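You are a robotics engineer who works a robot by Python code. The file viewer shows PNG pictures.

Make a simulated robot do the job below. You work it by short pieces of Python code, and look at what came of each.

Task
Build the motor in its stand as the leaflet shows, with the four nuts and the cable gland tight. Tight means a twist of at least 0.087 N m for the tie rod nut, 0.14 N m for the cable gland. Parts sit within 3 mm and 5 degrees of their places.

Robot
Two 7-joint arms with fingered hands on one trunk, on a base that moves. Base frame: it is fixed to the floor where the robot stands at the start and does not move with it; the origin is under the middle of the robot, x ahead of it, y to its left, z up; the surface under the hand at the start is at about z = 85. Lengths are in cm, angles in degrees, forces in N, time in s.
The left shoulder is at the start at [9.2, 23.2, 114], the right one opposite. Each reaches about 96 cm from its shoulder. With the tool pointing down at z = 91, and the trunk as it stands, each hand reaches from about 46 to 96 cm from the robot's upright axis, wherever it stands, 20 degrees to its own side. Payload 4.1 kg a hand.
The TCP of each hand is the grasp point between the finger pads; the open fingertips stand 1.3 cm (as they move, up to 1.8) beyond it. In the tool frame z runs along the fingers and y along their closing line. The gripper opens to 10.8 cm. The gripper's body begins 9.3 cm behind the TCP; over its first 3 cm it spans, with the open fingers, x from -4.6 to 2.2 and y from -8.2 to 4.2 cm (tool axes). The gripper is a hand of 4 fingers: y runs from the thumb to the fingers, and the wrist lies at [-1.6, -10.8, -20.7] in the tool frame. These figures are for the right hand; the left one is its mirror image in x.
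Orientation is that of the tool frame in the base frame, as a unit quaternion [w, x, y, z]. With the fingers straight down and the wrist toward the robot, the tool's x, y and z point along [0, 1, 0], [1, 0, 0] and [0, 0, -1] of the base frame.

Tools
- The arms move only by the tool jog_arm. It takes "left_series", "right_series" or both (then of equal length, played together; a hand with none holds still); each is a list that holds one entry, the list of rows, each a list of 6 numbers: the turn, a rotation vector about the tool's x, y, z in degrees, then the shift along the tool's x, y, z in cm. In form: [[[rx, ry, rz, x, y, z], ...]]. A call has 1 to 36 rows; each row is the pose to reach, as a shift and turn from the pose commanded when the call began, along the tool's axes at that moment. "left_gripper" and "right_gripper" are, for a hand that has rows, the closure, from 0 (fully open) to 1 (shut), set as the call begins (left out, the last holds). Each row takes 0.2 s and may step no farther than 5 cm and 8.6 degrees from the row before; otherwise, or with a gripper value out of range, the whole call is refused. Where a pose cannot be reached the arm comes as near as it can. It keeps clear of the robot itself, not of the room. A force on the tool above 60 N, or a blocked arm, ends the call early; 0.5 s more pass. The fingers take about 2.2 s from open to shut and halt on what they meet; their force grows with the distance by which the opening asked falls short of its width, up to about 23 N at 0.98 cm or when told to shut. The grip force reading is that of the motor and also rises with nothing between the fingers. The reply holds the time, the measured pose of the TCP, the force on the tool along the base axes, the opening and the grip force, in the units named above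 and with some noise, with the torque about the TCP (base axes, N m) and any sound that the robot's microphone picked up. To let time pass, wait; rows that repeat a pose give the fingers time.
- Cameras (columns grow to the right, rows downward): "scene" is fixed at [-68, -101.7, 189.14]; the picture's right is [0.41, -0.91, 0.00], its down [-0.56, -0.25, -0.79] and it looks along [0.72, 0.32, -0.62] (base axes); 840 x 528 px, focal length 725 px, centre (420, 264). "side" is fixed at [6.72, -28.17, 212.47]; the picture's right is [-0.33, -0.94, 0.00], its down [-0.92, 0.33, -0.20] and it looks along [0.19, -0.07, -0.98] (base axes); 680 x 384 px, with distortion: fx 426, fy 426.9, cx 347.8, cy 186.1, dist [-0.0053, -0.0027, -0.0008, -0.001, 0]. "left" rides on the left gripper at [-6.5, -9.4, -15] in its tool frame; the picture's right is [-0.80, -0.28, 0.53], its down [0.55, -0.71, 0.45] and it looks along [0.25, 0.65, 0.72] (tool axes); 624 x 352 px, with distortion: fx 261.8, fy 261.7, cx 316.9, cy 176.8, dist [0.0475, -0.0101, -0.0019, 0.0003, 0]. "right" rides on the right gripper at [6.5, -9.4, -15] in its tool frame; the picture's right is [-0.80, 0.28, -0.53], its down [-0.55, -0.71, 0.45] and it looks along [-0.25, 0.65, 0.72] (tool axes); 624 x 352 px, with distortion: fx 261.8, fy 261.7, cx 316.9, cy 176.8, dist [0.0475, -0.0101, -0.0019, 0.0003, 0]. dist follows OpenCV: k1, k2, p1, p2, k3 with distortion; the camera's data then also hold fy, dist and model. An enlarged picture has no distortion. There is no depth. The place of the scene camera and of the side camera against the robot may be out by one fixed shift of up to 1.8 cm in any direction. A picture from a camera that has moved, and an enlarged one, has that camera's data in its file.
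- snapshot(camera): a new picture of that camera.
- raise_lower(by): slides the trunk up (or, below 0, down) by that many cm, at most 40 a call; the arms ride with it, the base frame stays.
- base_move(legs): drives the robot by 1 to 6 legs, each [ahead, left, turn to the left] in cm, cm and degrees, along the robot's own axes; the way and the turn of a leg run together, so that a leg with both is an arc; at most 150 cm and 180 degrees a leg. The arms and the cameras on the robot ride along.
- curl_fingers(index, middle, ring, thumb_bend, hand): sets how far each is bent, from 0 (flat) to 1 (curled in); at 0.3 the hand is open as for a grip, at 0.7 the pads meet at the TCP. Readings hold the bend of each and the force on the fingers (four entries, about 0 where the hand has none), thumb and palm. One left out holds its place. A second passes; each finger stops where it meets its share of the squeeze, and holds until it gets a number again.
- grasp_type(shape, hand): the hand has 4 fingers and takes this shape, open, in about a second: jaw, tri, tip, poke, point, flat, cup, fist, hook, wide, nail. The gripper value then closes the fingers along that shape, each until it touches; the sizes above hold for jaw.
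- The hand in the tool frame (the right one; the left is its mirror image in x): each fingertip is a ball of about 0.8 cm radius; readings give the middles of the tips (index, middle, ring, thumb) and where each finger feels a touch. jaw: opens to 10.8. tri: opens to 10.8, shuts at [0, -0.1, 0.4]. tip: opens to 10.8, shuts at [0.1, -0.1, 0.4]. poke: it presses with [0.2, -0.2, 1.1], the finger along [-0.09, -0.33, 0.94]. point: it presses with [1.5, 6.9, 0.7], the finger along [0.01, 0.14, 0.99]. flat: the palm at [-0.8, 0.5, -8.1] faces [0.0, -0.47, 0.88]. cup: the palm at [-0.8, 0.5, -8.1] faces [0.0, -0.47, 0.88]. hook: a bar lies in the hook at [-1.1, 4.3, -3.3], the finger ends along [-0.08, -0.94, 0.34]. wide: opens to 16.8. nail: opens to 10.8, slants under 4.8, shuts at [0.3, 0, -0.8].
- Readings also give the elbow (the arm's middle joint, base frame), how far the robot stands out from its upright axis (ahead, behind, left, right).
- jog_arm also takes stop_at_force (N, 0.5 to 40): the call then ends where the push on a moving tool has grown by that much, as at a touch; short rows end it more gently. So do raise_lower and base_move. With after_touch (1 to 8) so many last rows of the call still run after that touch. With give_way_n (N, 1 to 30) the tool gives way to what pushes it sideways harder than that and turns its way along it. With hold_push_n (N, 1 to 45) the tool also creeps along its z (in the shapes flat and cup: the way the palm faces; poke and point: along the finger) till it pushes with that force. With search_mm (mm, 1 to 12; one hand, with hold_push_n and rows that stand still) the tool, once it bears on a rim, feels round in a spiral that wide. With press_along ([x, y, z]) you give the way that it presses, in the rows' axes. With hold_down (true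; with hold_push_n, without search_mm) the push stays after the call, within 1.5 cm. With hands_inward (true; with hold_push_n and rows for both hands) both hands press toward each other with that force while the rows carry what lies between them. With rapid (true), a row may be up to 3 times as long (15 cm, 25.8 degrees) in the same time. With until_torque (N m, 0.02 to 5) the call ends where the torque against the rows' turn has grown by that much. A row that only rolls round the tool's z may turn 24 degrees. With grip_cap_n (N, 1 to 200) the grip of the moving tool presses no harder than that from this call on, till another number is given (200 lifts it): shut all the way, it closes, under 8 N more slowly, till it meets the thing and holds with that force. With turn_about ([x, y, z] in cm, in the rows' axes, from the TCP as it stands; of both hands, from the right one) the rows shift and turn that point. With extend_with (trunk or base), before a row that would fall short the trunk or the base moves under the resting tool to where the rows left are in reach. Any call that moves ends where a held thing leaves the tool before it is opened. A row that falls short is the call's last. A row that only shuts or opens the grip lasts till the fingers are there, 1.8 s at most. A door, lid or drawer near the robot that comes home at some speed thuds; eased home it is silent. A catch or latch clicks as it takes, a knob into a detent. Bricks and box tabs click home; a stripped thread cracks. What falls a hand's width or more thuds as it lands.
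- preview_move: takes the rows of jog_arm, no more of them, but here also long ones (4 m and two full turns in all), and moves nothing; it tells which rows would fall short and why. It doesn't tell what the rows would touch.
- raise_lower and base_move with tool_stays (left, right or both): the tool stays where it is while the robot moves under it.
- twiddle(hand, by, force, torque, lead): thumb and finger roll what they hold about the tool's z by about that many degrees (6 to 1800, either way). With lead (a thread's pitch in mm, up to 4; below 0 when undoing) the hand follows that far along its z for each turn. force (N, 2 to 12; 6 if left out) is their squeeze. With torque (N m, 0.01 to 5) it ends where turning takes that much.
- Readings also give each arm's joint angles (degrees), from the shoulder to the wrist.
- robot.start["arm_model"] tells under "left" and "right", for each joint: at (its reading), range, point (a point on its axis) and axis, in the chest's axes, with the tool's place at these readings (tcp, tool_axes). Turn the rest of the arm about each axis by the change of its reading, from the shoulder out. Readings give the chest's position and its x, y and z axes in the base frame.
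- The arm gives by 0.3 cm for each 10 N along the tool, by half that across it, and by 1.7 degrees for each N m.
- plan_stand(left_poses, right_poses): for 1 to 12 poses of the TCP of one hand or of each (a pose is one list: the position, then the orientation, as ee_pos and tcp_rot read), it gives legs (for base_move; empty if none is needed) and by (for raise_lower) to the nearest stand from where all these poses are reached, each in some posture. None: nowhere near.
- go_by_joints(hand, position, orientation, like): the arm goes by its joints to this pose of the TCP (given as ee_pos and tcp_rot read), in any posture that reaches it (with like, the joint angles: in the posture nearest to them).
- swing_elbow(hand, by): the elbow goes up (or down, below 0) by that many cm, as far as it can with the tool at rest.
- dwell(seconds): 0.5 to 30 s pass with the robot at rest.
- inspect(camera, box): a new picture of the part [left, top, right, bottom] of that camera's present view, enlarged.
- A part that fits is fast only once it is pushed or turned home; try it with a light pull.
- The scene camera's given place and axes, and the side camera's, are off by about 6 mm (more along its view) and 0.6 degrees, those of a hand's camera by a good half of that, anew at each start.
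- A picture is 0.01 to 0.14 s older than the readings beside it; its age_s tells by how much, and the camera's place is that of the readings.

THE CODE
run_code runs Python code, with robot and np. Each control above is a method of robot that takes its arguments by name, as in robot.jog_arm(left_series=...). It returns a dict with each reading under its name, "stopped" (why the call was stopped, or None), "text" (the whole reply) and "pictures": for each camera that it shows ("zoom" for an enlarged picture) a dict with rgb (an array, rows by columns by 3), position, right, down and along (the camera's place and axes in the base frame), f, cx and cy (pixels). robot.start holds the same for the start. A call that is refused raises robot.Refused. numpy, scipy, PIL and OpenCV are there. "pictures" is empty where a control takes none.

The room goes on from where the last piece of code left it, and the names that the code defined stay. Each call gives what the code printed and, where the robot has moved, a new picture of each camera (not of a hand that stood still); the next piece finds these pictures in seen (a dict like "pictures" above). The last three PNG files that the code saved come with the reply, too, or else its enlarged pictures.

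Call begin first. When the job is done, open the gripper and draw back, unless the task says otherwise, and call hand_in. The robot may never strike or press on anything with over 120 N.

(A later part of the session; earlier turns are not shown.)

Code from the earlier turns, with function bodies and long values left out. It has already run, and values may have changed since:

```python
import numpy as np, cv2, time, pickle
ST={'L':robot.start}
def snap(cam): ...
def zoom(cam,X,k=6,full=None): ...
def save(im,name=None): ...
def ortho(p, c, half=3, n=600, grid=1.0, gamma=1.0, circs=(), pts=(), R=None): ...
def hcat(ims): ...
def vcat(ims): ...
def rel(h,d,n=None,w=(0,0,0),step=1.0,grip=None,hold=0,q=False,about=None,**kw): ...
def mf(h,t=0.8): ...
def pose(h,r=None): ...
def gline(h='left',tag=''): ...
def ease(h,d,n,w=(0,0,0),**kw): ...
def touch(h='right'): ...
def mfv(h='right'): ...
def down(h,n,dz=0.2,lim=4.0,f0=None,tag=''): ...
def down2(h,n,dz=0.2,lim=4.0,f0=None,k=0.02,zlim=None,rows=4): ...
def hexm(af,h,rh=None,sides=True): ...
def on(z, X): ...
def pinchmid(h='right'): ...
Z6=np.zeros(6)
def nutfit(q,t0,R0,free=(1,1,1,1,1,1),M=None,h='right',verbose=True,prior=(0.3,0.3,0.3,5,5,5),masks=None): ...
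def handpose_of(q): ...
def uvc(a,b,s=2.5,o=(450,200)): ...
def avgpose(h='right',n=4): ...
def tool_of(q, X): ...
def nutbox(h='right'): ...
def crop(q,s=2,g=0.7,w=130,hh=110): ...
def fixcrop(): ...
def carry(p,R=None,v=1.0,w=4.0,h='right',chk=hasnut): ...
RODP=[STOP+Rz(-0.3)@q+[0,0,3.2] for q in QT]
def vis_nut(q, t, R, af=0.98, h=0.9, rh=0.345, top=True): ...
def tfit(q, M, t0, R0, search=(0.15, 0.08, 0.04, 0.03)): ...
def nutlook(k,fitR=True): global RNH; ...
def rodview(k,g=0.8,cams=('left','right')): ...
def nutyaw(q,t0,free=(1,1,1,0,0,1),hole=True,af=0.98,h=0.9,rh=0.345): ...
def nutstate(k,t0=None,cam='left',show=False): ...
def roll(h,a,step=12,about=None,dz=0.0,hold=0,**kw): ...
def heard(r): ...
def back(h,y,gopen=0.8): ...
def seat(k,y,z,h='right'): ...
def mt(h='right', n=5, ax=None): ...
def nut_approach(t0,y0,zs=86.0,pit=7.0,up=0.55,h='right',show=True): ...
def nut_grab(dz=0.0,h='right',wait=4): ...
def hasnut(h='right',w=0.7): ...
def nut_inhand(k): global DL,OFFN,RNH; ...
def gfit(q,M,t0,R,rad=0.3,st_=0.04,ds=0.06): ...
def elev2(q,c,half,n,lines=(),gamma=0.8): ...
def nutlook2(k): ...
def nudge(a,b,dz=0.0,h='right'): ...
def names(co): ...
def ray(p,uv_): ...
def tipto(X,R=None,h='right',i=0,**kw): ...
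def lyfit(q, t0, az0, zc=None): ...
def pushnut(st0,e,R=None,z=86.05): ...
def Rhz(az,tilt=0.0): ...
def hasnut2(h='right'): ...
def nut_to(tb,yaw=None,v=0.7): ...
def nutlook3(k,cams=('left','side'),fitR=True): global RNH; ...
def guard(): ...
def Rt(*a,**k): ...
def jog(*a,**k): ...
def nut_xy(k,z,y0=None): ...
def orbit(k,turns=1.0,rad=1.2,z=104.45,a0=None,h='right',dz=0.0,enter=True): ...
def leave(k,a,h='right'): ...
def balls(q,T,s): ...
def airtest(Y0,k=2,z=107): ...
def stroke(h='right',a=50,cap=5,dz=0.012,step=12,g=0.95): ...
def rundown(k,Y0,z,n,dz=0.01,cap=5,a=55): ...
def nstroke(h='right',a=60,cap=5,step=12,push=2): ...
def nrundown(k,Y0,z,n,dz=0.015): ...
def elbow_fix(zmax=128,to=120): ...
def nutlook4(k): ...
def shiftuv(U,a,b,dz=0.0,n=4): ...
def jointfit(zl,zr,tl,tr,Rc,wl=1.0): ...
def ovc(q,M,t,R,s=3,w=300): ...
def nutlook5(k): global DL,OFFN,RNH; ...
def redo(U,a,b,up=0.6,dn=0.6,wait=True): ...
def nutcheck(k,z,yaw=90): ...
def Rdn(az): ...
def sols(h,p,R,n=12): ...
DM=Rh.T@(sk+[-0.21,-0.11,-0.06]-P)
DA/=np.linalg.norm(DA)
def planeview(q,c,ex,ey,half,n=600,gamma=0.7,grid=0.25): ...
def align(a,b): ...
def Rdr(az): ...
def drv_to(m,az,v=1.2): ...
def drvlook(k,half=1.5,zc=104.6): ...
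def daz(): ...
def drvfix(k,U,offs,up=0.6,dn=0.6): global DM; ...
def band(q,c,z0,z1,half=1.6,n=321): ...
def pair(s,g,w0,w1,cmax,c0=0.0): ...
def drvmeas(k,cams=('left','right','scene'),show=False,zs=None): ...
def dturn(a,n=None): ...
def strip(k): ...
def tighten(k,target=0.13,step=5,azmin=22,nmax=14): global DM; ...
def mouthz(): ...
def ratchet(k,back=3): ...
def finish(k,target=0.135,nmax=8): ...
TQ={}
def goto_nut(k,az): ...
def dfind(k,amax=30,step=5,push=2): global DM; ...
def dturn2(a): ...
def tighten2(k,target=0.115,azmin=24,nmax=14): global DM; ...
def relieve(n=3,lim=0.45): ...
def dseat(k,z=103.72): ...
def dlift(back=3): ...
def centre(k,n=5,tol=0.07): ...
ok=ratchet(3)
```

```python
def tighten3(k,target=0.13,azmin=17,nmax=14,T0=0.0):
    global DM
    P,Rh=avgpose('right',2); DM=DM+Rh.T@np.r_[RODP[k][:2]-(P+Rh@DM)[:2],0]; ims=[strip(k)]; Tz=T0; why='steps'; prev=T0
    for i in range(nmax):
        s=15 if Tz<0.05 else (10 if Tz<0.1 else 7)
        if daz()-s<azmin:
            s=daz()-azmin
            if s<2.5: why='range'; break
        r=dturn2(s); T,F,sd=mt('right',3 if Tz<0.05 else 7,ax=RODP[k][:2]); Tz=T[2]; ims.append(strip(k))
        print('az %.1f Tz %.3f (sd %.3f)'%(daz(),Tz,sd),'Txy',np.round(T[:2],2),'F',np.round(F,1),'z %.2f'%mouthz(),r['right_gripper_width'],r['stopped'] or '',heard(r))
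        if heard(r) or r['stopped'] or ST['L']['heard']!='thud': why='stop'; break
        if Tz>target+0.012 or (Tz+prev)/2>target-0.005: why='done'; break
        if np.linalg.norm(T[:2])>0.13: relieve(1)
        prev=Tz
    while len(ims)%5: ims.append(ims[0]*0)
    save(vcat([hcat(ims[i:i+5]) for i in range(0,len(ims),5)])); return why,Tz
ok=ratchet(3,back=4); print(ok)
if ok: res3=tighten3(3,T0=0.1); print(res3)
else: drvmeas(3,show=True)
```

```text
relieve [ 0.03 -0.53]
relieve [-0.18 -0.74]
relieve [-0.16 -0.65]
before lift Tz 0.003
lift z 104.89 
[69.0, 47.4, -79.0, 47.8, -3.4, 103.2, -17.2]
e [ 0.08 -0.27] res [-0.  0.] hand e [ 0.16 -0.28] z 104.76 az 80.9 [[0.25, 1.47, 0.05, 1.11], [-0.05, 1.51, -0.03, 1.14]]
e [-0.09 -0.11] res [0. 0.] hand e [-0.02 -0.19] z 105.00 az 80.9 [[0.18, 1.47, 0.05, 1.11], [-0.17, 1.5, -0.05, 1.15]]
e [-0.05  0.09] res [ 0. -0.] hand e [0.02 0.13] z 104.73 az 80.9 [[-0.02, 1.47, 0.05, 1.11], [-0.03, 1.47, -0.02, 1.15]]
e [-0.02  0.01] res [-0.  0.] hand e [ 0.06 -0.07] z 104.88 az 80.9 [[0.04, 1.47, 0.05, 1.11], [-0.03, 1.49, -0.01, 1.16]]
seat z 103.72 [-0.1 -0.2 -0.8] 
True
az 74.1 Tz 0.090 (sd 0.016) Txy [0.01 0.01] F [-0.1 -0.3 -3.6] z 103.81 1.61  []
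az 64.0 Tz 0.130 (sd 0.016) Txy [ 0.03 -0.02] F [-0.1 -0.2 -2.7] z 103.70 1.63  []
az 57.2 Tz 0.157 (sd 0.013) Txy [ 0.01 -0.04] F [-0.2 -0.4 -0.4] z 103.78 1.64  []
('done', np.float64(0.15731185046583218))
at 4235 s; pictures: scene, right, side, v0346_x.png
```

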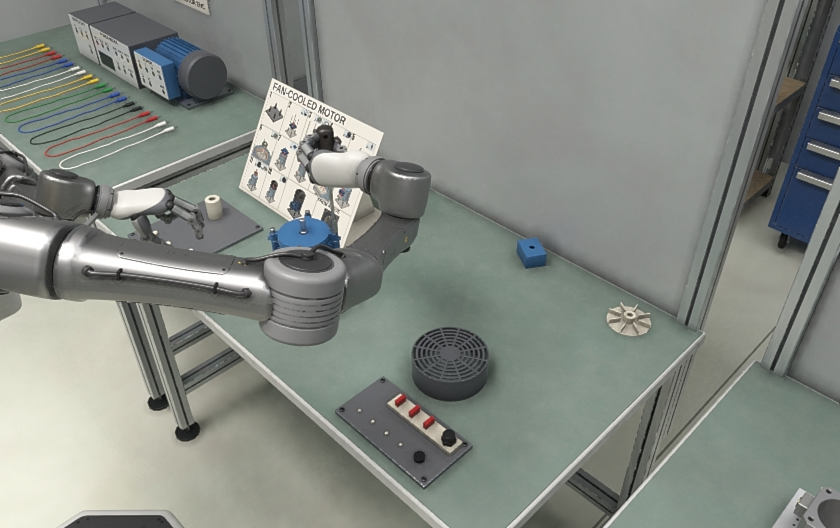

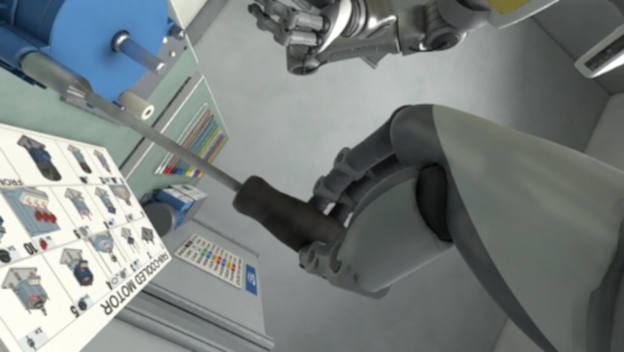

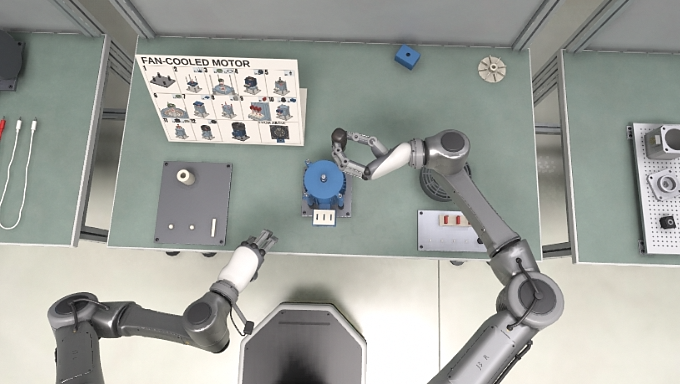

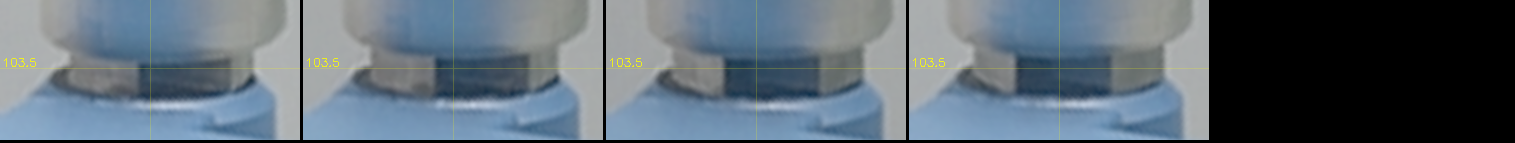

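```python
TQ[3]=0.15
def do_nut(k,az,target=0.125,rounds=4):
    goto_nut(k,az)
    if not centre(k): drvmeas(k,show=True); return 'centre'
    if not dseat(k):
        if not dfind(k,amax=20): return 'find'
        dseat(k)
    Tz=0
    for j in range(rounds):
        why,Tz=tighten3(k,target=target,T0=Tz); print(why,Tz)
        if why!='range': TQ[k]=Tz; return why
        if not ratchet(k,back=3 if Tz<0.06 else 4): return 'ratchet'
    return 'rounds'
assert dlift(4.5)
print(do_nut(2,85,rounds=3))
```

```text
before lift Tz -0.003
lift z 104.73 
carry [ 45.01 -21.63 126.93]  [] [[0.89, 1.54, 0.49], [-0.83, 1.35, 0.79], [-2.7, 1.02, 0.12], [-0.14, -1.73, 0.27]] 13.8 24.2
[ 66.  58. -83.  73.  -3.  93. -22.] 0.0 22
carry [ 36.43 -21.69 127.08]  [] [[1.09, 1.38, 0.53], [-0.81, 1.32, 0.68], [-2.73, 1.14, 0.09], [-0.11, -1.66, 0.36]] 13.4 24.4
carry [ 36.47 -21.58 124.26]  [] [[0.87, 1.45, 0.53], [-0.83, 1.55, 0.7], [-2.77, 1.15, 0.13], [-0.07, -1.74, 0.32]] 13.3 23.8
[63.8, 58.9, -76.4, 73.4, -5.8, 93.5, -17.0]
e [-0.09 -0.71] res [ 0. -0.] hand e [0.09 0.07] z 104.82 az 85.0 [[0.7, 1.48, 0.04, 1.02], [-0.35, 1.53, 0.06, 1.12]]
e [-0.04 -0.17] res [-0. -0.] hand e [0.02 0.63] z 104.80 az 85.0 [[0.21, 1.49, 0.04, 1.02], [-0.14, 1.49, -0.03, 1.15]]
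e [-0.21 -0.02] res [-0.  0.] hand e [0.03 0.68] z 104.77 az 85.0 [[0.17, 1.5, 0.04, 1.02], [-0.23, 1.46, -0.03, 1.14]]
e [-0.24 -0.03] res [-0.  0.] hand e [0.04 0.8 ] z 104.81 az 85.0 [[0.19, 1.5, 0.04, 1.02], [-0.28, 1.47, -0.05, 1.14]]
e [0.2 0.1] res [-0.  0.] hand e [0.26 0.87] z 104.84 az 85.0 [[-0.15, 1.49, 0.04, 1.02], [0.18, 1.47, -0.05, 1.15]]
e [0.08 0.15] res [ 0. -0.] hand e [0.31 0.91] z 104.74 az 85.0 [[-0.13, 1.5, 0.04, 1.02], [0.2, 1.46, 0.05, 1.15]]
e [ 0.4  -0.17] res [-0.11 -0.12  0.06] hand e [0.31 0.91] z 104.74 az 85.0 [[-0.13, 1.5, 0.04, 1.02], [0.2, 1.46, 0.05, 1.15], [0.27, 1.43, -0.21, 1.18]]
centre
at 4255 s; pictures: scene, right, side, v0347_x.png
```

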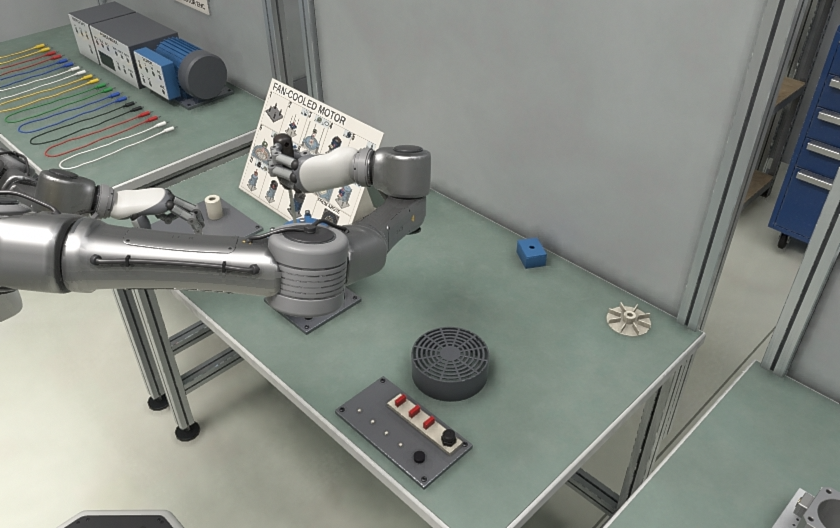

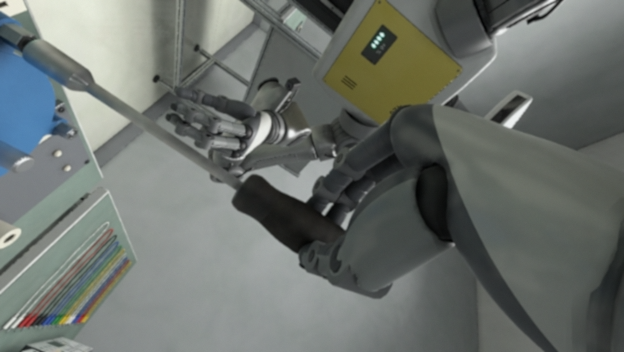

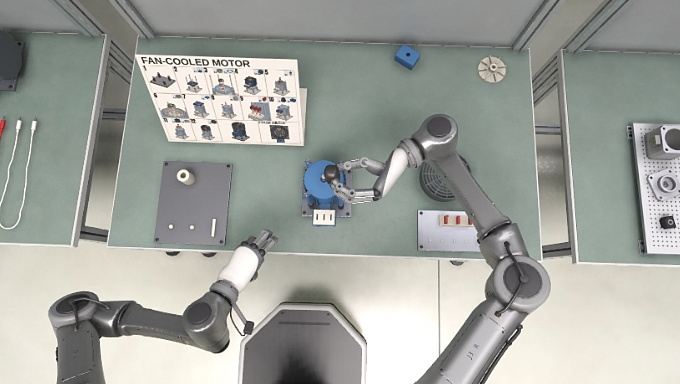

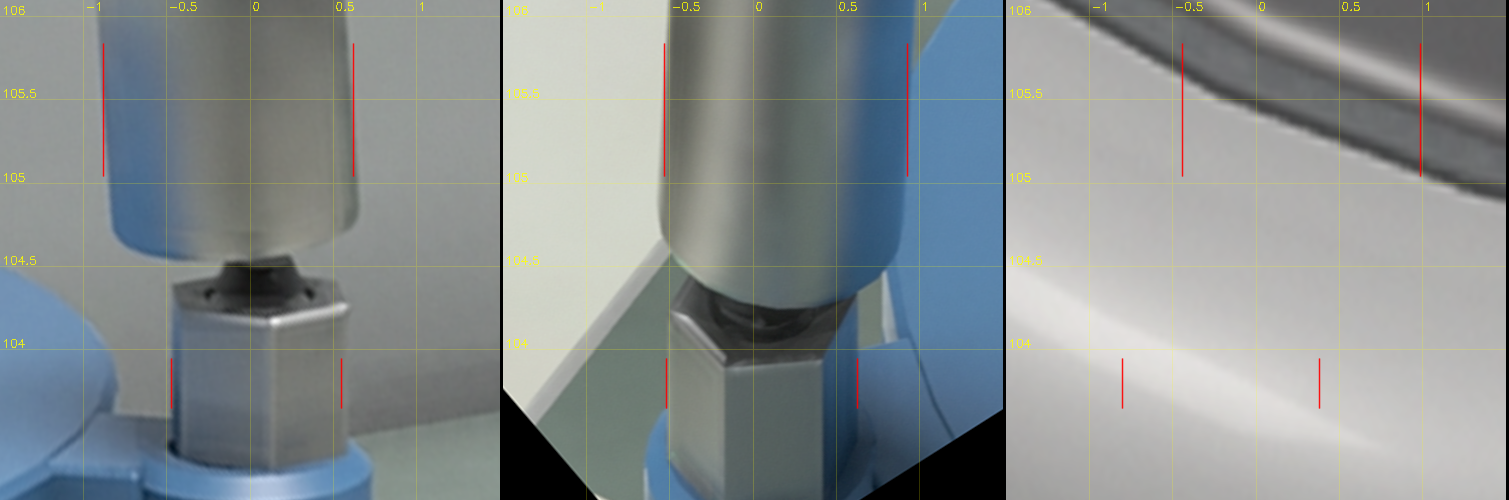

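```python
PIV=np.array([0.0,-0.1,0.4])
def relevel(k,e):
    global DM,DA
    P,Rh=pose('right'); DM=DM+Rh.T@np.r_[RODP[k][:2]+e-(P+Rh@DM)[:2],0]; DA=(PIV-DM)/np.linalg.norm(PIV-DM); print('DM',np.round(DM,2))
    az=daz(); ease('right',[0,0,0.7],2,ok=True); drv_to(np.r_[RODP[k][:2],105.5],az,v=0.6); ease('right',[0,0,104.8-mouthz()],4,ok=True); mf('right',0.5)
def centre(k,n=6,tol=0.08):
    for it in range(n+1):
        e,res=drvmeas(k,cams=('left','right')); P,Rh=pose('right'); he=(P+Rh@DM)[:2]-RODP[k][:2]
        if np.linalg.norm(e)>1.0: return False
        if np.linalg.norm(e-he)>0.35 and it<2: relevel(k,e); continue
        if np.linalg.norm(e)<tol: return True
        if it==n: return np.linalg.norm(e)<0.12
        ease('right',np.r_[-0.6*e,0],3,ok=True); mf('right',0.5)
print(centre(2)); drvmeas(2,cams=('left','right'),show=True)
```

```text
e [0.08 0.15] res [ 0. -0.] hand e [0.31 0.91] z 104.74 az 85.0 [[-0.13, 1.5, 0.04, 1.02], [0.2, 1.46, 0.05, 1.15]]
DM [18.66  0.47  0.51]
carry [ 36.42 -21.68 124.31]  [] [[0.85, 1.51, 0.43], [-0.73, 1.54, 0.86], [-2.82, 1.07, 0.1], [-0.09, -1.75, 0.3]] 12.0 26.4
e [-0.07  0.15] res [ 0. -0.] hand e [ 0.14 -0.08] z 104.81 az 84.9 [[-0.05, 1.5, 0.04, 1.02], [-0.01, 1.46, -0.02, 1.15]]
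e [-0.08 -0.01] res [-0.  0.] hand e [ 0.18 -0.16] z 104.59 az 84.9 [[0.09, 1.49, 0.04, 1.02], [-0.02, 1.48, 0.06, 1.1]]
e [0.1  0.06] res [-0.  0.] hand e [ 0.26 -0.24] z 104.62 az 84.9 [[-0.06, 1.49, 0.04, 1.02], [0.11, 1.49, -0.01, 1.11]]
e [ 0.02 -0.04] res [ 0. -0.] hand e [ 0.25 -0.15] z 104.67 az 84.9 [[0.06, 1.49, 0.04, 1.02], [0.09, 1.48, 0.09, 1.1]]
True
e [ 0.02 -0.04] res [ 0. -0.] hand e [ 0.25 -0.15] z 104.67 az 84.9 [[0.06, 1.49, 0.04, 1.02], [0.09, 1.48, 0.09, 1.1]]
at 4264 s; pictures: scene, right, side, v0348_x.png
```

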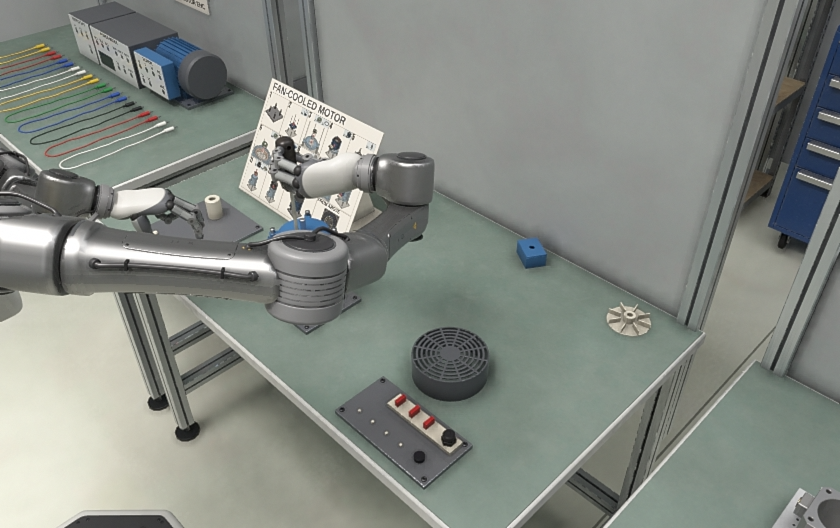

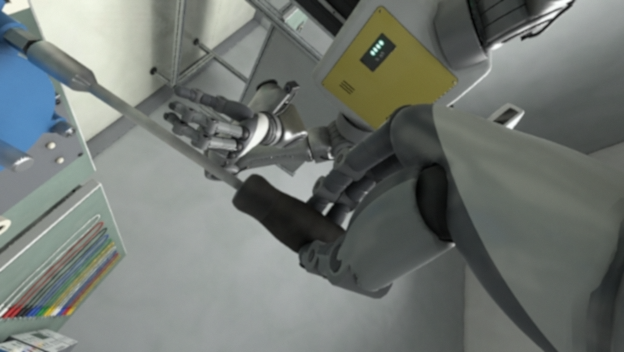

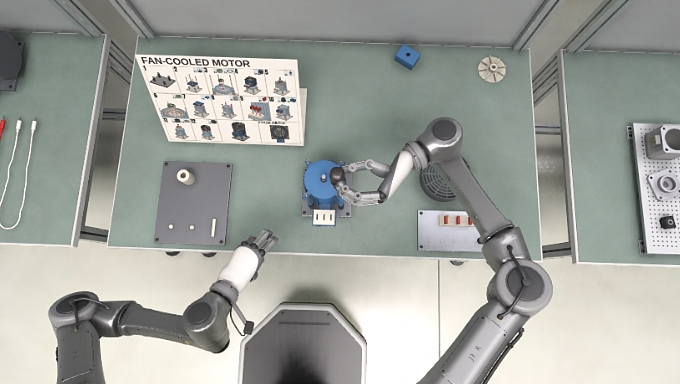

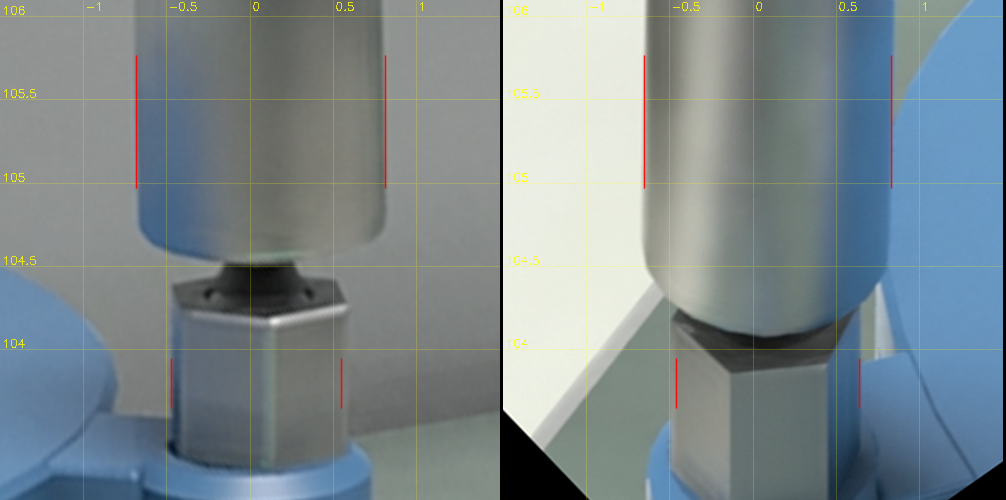

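```python
def do_rest(k,target=0.125,rounds=4,Tz=0):
    if not centre(k): drvmeas(k,cams=('left','right'),show=True); return 'centre'
    if not dseat(k):
        if not dfind(k,amax=20): return 'find'
        dseat(k)
    for j in range(rounds):
        why,Tz=tighten3(k,target=target,T0=Tz); print(why,Tz)
        if why!='range': TQ[k]=Tz; return why
        if not ratchet(k,back=3 if Tz<0.06 else 4): return 'ratchet'
    return 'rounds'
ease('right',[0,0,0.4],2,ok=True); dturn(-10.5); ease('right',[0,0,104.8-mouthz()],3,ok=True); mf('right',0.5); print(ST['L']['right_joint angles'])
print(do_rest(2,rounds=3))
```

```text
[66.3, 51.7, -77.3, 61.5, -8.0, 108.6, -20.0]
e [-0.26 -0.05] res [0. 0.] hand e [ 0.21 -0.08] z 104.87 az 95.5 [[0.22, 1.5, 0.04, 1.02], [-0.15, 1.48, 0.09, 1.14]]
DM [18.65  0.94  0.58]
carry [ 36.42 -21.84 124.27]  [] [[0.86, 1.67, 0.47], [-0.9, 1.51, 0.74], [-2.77, 1.07, 0.14], [-0.1, -1.64, 0.28]] 12.3 25.7
e [ 0.12 -0.01] res [ 0. -0.] hand e [ 0.17 -0.22] z 104.79 az 95.5 [[-0.02, 1.49, 0.04, 1.02], [0.1, 1.49, 0.01, 1.15]]
e [ 0.03 -0.  ] res [ 0. -0.] hand e [-0.02 -0.23] z 104.66 az 95.5 [[0.02, 1.49, 0.04, 1.02], [-0.03, 1.49, -0.05, 1.14]]
seat z 103.80 [ 0.   0.1 -0.9] 
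az 80.6 Tz 0.078 (sd 0.020) Txy [ 0.01 -0.01] F [ 0.2 -0.1  0.9] z 103.94 1.44  []
az 70.5 Tz 0.060 (sd 0.015) Txy [-0.   -0.02] F [ 0.1 -0.2  0.1] z 103.84 1.44  []
az 60.6 Tz 0.128 (sd 0.017) Txy [-0.02  0.01] F [-0.1 -0.5  0.1] z 103.83 1.44  []
az 53.6 Tz 0.136 (sd 0.024) Txy [0.09 0.05] F [-0.2  0.1  0.2] z 103.96 1.49  []
done 0.1363401009167969
done
at 4300 s; pictures: scene, right, side, v0349_x.png
```

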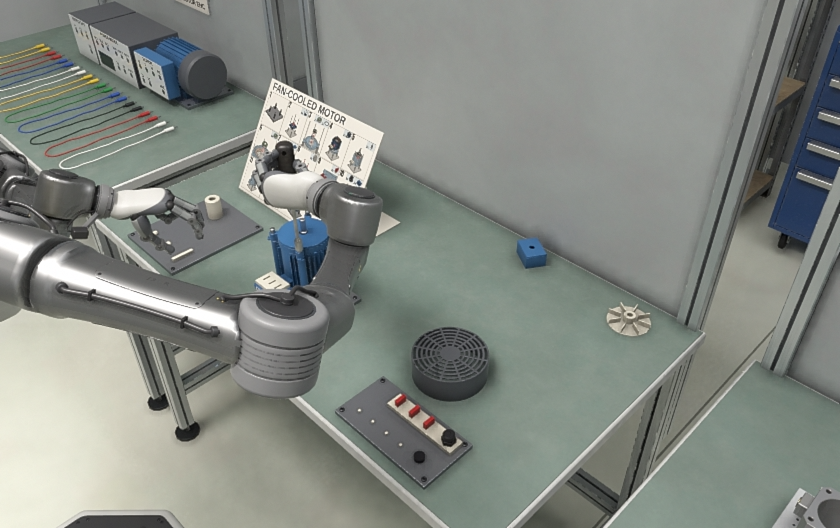

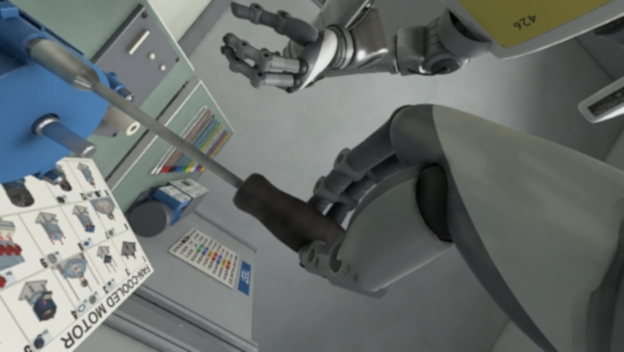

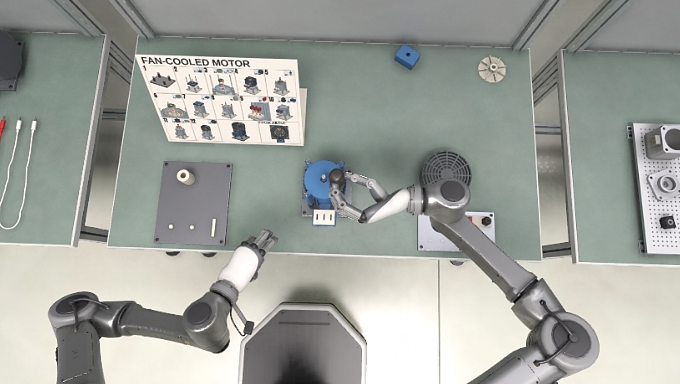

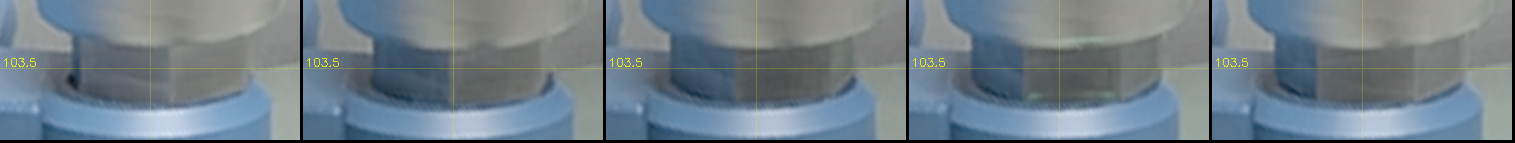

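```python
assert dlift(4.5)
gline('right'); print(touch('right'),ST['L']['right_gripper_width'])
goto_nut(0,38)
print(centre(0)); drvmeas(0,cams=('left','right'),show=True)
```

```text
before lift Tz 0.017
lift z 104.68 
 Ftool [ 0.8  0.6 -0.2] [12.8, 9.2, 3.6, 0.0, 25.6, 0.1] [[0.88, 1.72, 0.61], [-1.0, 1.7, 0.49], [-0.08, -1.83, 0.25]] g 22.9 
[[0.94, 1.53, 0.47], [-0.89, 1.54, 0.64], [-2.81, 1.0, 0.06], [-0.13, -1.61, 0.23]] 1.45
carry [ 36.25 -21.68 126.95]  [] [[0.86, 1.61, 0.53], [-0.85, 1.59, 0.67], [-2.86, 1.0, 0.03], [-0.13, -1.61, 0.26]] 12.7 25.7
[ 50.  57. -61. 100.  -7.  25. -16.] 0.0 44
carry [ 44.4  -12.58 126.96]  [] [[0.96, 1.61, 0.47], [-0.96, 1.55, 0.73], [-2.74, 1.09, 0.12], [-0.07, -1.61, 0.31]] 13.6 27.3
carry [ 44.7  -12.87 124.51]  [] [[0.96, 1.61, 0.46], [-0.62, 1.61, 0.79], [-2.88, 1.1, 0.18], [-0.17, -1.63, 0.22]] 12.9 27.5
[52.5, 59.6, -63.7, 103.5, -0.6, 22.3, -19.8]
e [-0.35 -0.26] res [ 0. -0.] hand e [ 0.04 -0.01] z 104.87 az 37.9 [[0.4, 1.5, 0.06, 1.05], [-0.04, 1.48, 0.2, 1.02]]
DM [18.66  0.92  0.35]
carry [ 44.92 -12.72 124.15]  [] [[0.87, 1.64, 0.44], [-0.85, 1.46, 0.7], [-2.95, 1.13, 0.07], [-0.15, -1.6, 0.29]] 13.7 27.3
e [0.15 0.35] res [0. 0.] hand e [-0.06 -0.07] z 104.86 az 37.3 [[-0.33, 1.49, 0.06, 1.05], [-0.07, 1.43, -0.08, 1.18]]
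DM [18.65  1.13  0.77]
carry [ 44.85 -12.65 124.28]  [] [[0.78, 1.58, 0.52], [-0.73, 1.42, 0.69], [-2.92, 1.11, 0.06], [-0.14, -1.63, 0.35]] 13.2 26.6
e [-0.12 -0.1 ] res [0. 0.] hand e [ 0.04 -0.17] z 104.84 az 37.4 [[0.19, 1.49, 0.06, 1.06], [-0.06, 1.48, 0.02, 1.14]]
e [-0.03 -0.1 ] res [-0.  0.] hand e [ 0.01 -0.11] z 104.73 az 37.4 [[0.16, 1.5, 0.06, 1.06], [-0.04, 1.52, -0.05, 1.14]]
e [-0.02 -0.02] res [-0.  0.] hand e [ 0.22 -0.06] z 104.68 az 37.4 [[0.07, 1.49, 0.06, 1.05], [0.08, 1.51, 0.09, 1.14]]
True
e [-0.02 -0.02] res [-0.  0.] hand e [ 0.22 -0.06] z 104.68 az 37.4 [[0.07, 1.49, 0.06, 1.05], [0.08, 1.51, 0.09, 1.14]]
at 4325 s; pictures: scene, right, side, v0350_x.png
```

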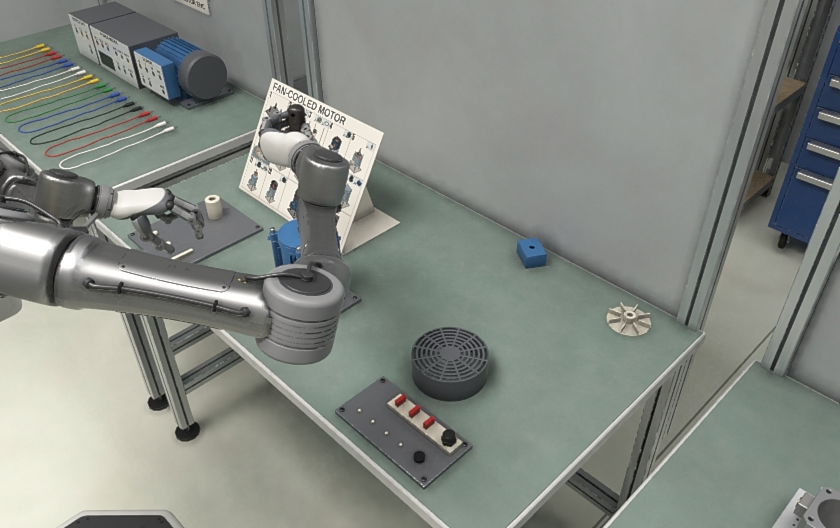

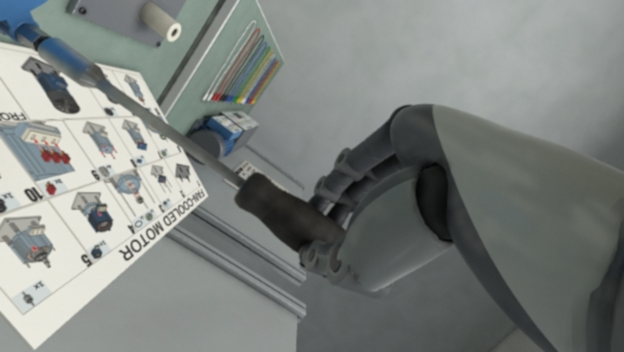

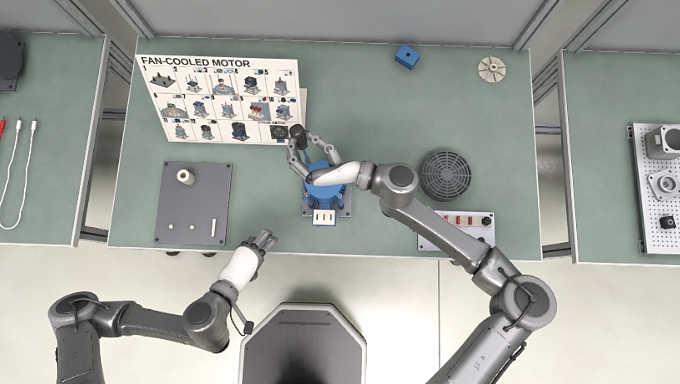

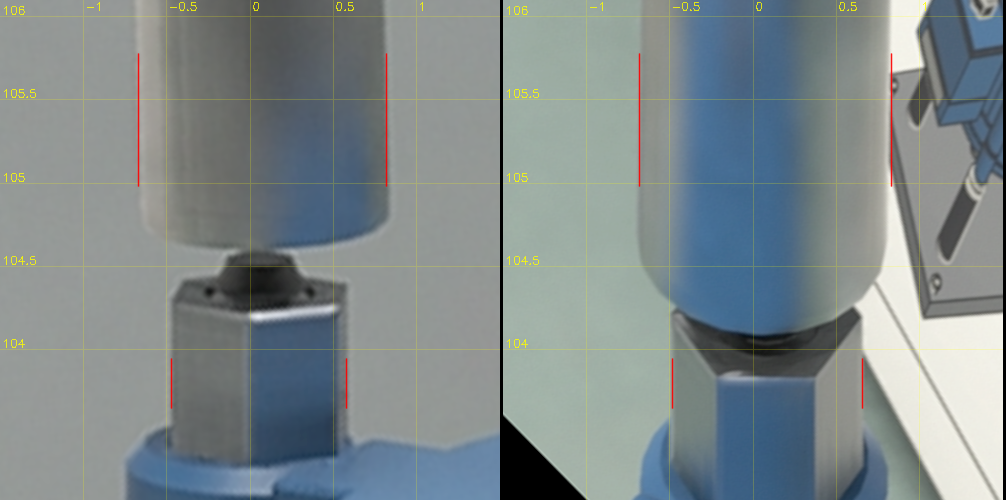

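```python
print(do_rest(0,rounds=4)); gline('right')
```

```text
e [-0.02 -0.02] res [-0.  0.] hand e [ 0.22 -0.06] z 104.68 az 37.4 [[0.07, 1.49, 0.06, 1.05], [0.08, 1.51, 0.09, 1.14]]
seat z 103.82 [0.3 0.  0.1] 
az 22.5 Tz 0.004 (sd 0.012) Txy [0.01 0.01] F [-0.2 -0.1 -1.4] z 103.82 1.53  []
az 17.2 Tz 0.003 (sd 0.009) Txy [0.01 0.01] F [ 0.1  0.1 -0.7] z 103.79 1.55  []
range 0.003144942927493711
before lift Tz 0.007
lift z 104.90 
[72.0, 45.1, -83.1, 57.8, -0.3, 89.1, -21.1]
e [-0.49  0.69] res [0. 0.] hand e [-0.09  0.1 ] z 104.92 az 79.8 [[-0.48, 1.46, 0.06, 1.13], [-0.24, 1.49, -0.03, 1.14]]
DM [18.6   1.71  1.19]
carry [ 45.14 -12.85 124.1 ]  [] [[1.08, 1.34, 1.15], [-0.69, 1.47, 1.33], None, [-0.13, -1.27, 0.54]] 10.2 20.1
e [-0.4   0.74] res [-0. -0.] hand e [-0.17  0.08] z 105.10 az 79.8 [[-0.55, 1.46, 0.06, 1.13], [-0.14, 1.45, -0.04, 1.17]]
DM [18.54  2.05  1.79]
carry [ 44.93 -12.82 124.18]  [] [[1.13, 1.31, 1.14], [-0.59, 1.51, 1.34], None, [0.01, -1.34, 0.54]] 9.0 19.1
e [ 0.21 -0.09] res [-0. -0.] hand e [-0.18  0.15] z 104.90 az 79.8 [[0.09, 1.43, 0.06, 1.13], [0.16, 1.54, -0.01, 1.13]]
e [ 0.2  -0.02] res [ 0. -0.] hand e [-0.22  0.14] z 104.91 az 79.8 [[0.04, 1.44, 0.06, 1.13], [0.15, 1.48, -0.03, 1.15]]
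e [ 0.11 -0.06] res [ 0. -0.] hand e [-0.34  0.14] z 104.77 az 79.8 [[0.1, 1.44, 0.06, 1.13], [0.05, 1.43, -0.02, 1.14]]
e [-0.04  0.04] res [0. 0.] hand e [-0.46  0.17] z 104.93 az 79.8 [[0.03, 1.45, 0.06, 1.13], [-0.08, 1.54, -0.06, 1.14]]
seat z 103.76 [ 0.2  0.2 -1. ] 
az 64.5 Tz -0.010 (sd 0.015) Txy [0.   0.01] F [-0.   0.1 -1. ] z 103.66 1.07  []
az 49.9 Tz 0.001 (sd 0.019) Txy [0.02 0.02] F [-0.1 -0.2 -1.1] z 103.69 1.08  []
az 34.7 Tz 0.003 (sd 0.004) Txy [0.01 0.01] F [-0.   0.  -1.1] z 103.65 1.09  []
az 19.4 Tz 0.011 (sd 0.010) Txy [-0.01  0.  ] F [ 0.1  0.3 -1.2] z 103.62 1.09  []
range 0.011350019689434618
before lift Tz 0.010
lift z 104.76 
[56.2, 61.6, -67.7, 108.7, -2.2, 11.1, -16.2]
e [0.09 0.45] res [ 0. -0.] hand e [-0.35  0.04] z 104.65 az 32.2 [[-0.36, 1.46, 0.1, 1.14], [-0.21, 1.47, -0.08, 1.1]]
DM [18.52  1.88  2.32]
carry [ 44.79 -12.54 124.25]  [] [[1.24, 1.45, 1.23], [-0.71, 1.51, 1.43], None, [-0.22, -1.36, 0.75]] 0.0 0.0
e [0.07 0.12] res [ 0. -0.] hand e [-0.21  0.04] z 104.86 az 32.2 [[-0.04, 1.44, 0.1, 1.13], [-0.1, 1.45, -0.1, 1.1]]
e [0.32 0.67] res [0. 0.] hand e [-0.2 -0.1] z 104.83 az 32.2 [[-0.64, 1.43, 0.1, 1.13], [-0.03, 1.43, -0.02, 1.1]]
e [0.07 0.14] res [ 0. -0.] hand e [-0.31 -0.43] z 104.84 az 32.2 [[-0.06, 1.46, 0.1, 1.13], [-0.06, 1.49, -0.06, 1.09]]
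e [0.14 0.26] res [-0. -0.] hand e [-0.31 -0.49] z 104.84 az 32.2 [[-0.2, 1.49, 0.1, 1.13], [-0.02, 1.49, -0.03, 1.09]]
e [0.16 0.61] res [-0.  0.] hand e [-0.46 -0.6 ] z 104.84 az 32.2 [[-0.54, 1.48, 0.1, 1.13], [-0.14, 1.53, -0.02, 0.99]]
e [0.01 0.28] res [-0.  0.] hand e [-0.48 -1.12] z 104.84 az 32.2 [[-0.18, 1.49, 0.1, 1.13], [-0.02, 1.56, 0.09, 0.99]]
ratchet
 Ftool [ 0.  -0.  -0.1] [0.0, 0.0, 0.0, 0.0, 0.0, 0.0] [[1.07, 1.0, 0.67], [-1.06, -0.43, 0.11], [0.41, 0.53, 0.0]] g 23.0
at 4411 s; pictures: scene, right, side, v0351_x.png, v0352_x.png
```

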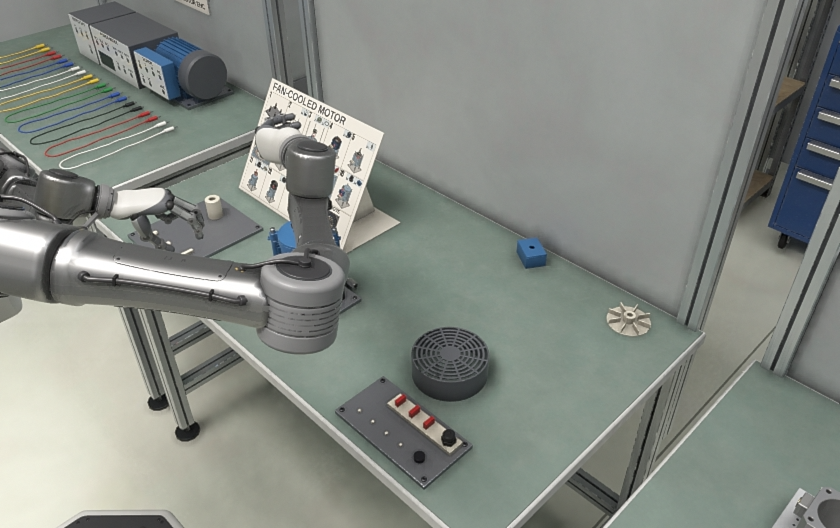

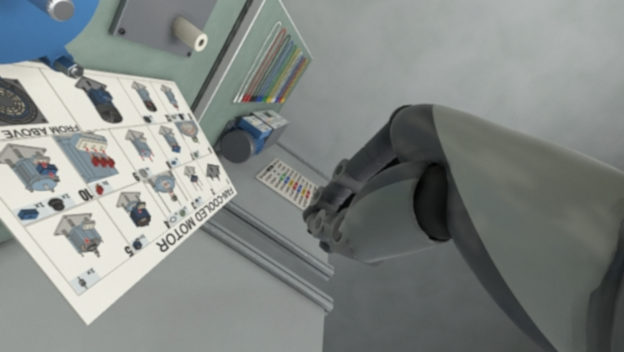

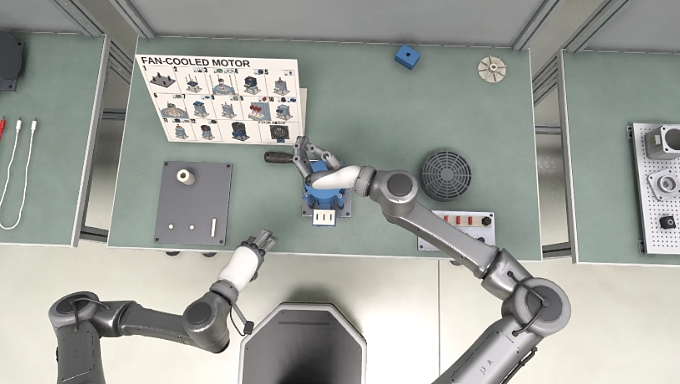

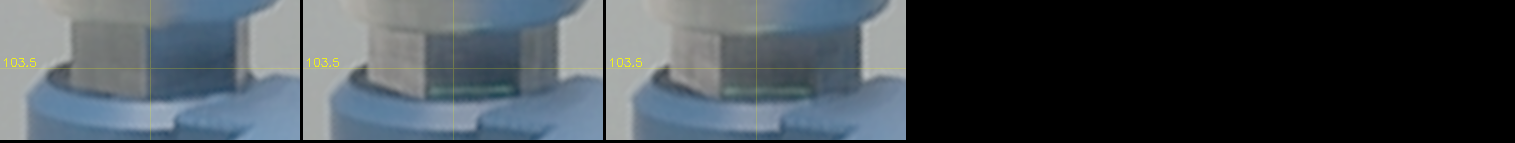

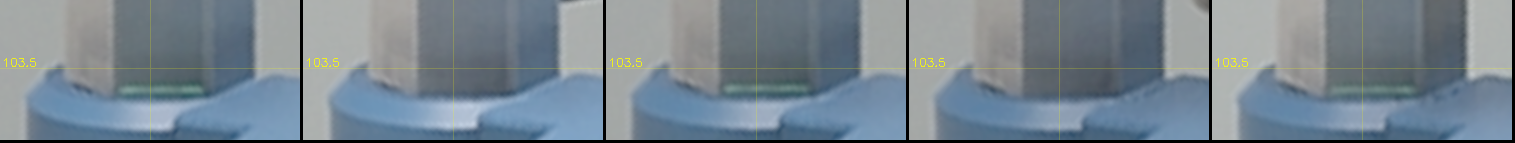

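```python
print(ST['L']['heard'])
jog('right',[Z6]*4,grip=0.5,ok=True)
carry(np.array([42,-42,128.]),Rdn(45),v=2,chk=None)
zs=zoom('side',np.array([47,-8,86.]),3.0); zc=zoom('scene',np.array([47,-8,90.]),3.5)
save(ortho(zs,np.array([48,-8,86.5]),18,900,grid=2)); save(hcat([zc['rgb'],snap('left')['rgb']]))
```

```text
thud
carry [ 42.04 -41.9  127.85]  [] [[1.24, 1.45, 1.23], [-0.71, 1.51, 1.43], None, [-0.22, -1.36, 0.75]] 0.0 0.1
at 4420 s; pictures: scene, right, side, v0353_x.png, v0354_x.png
```

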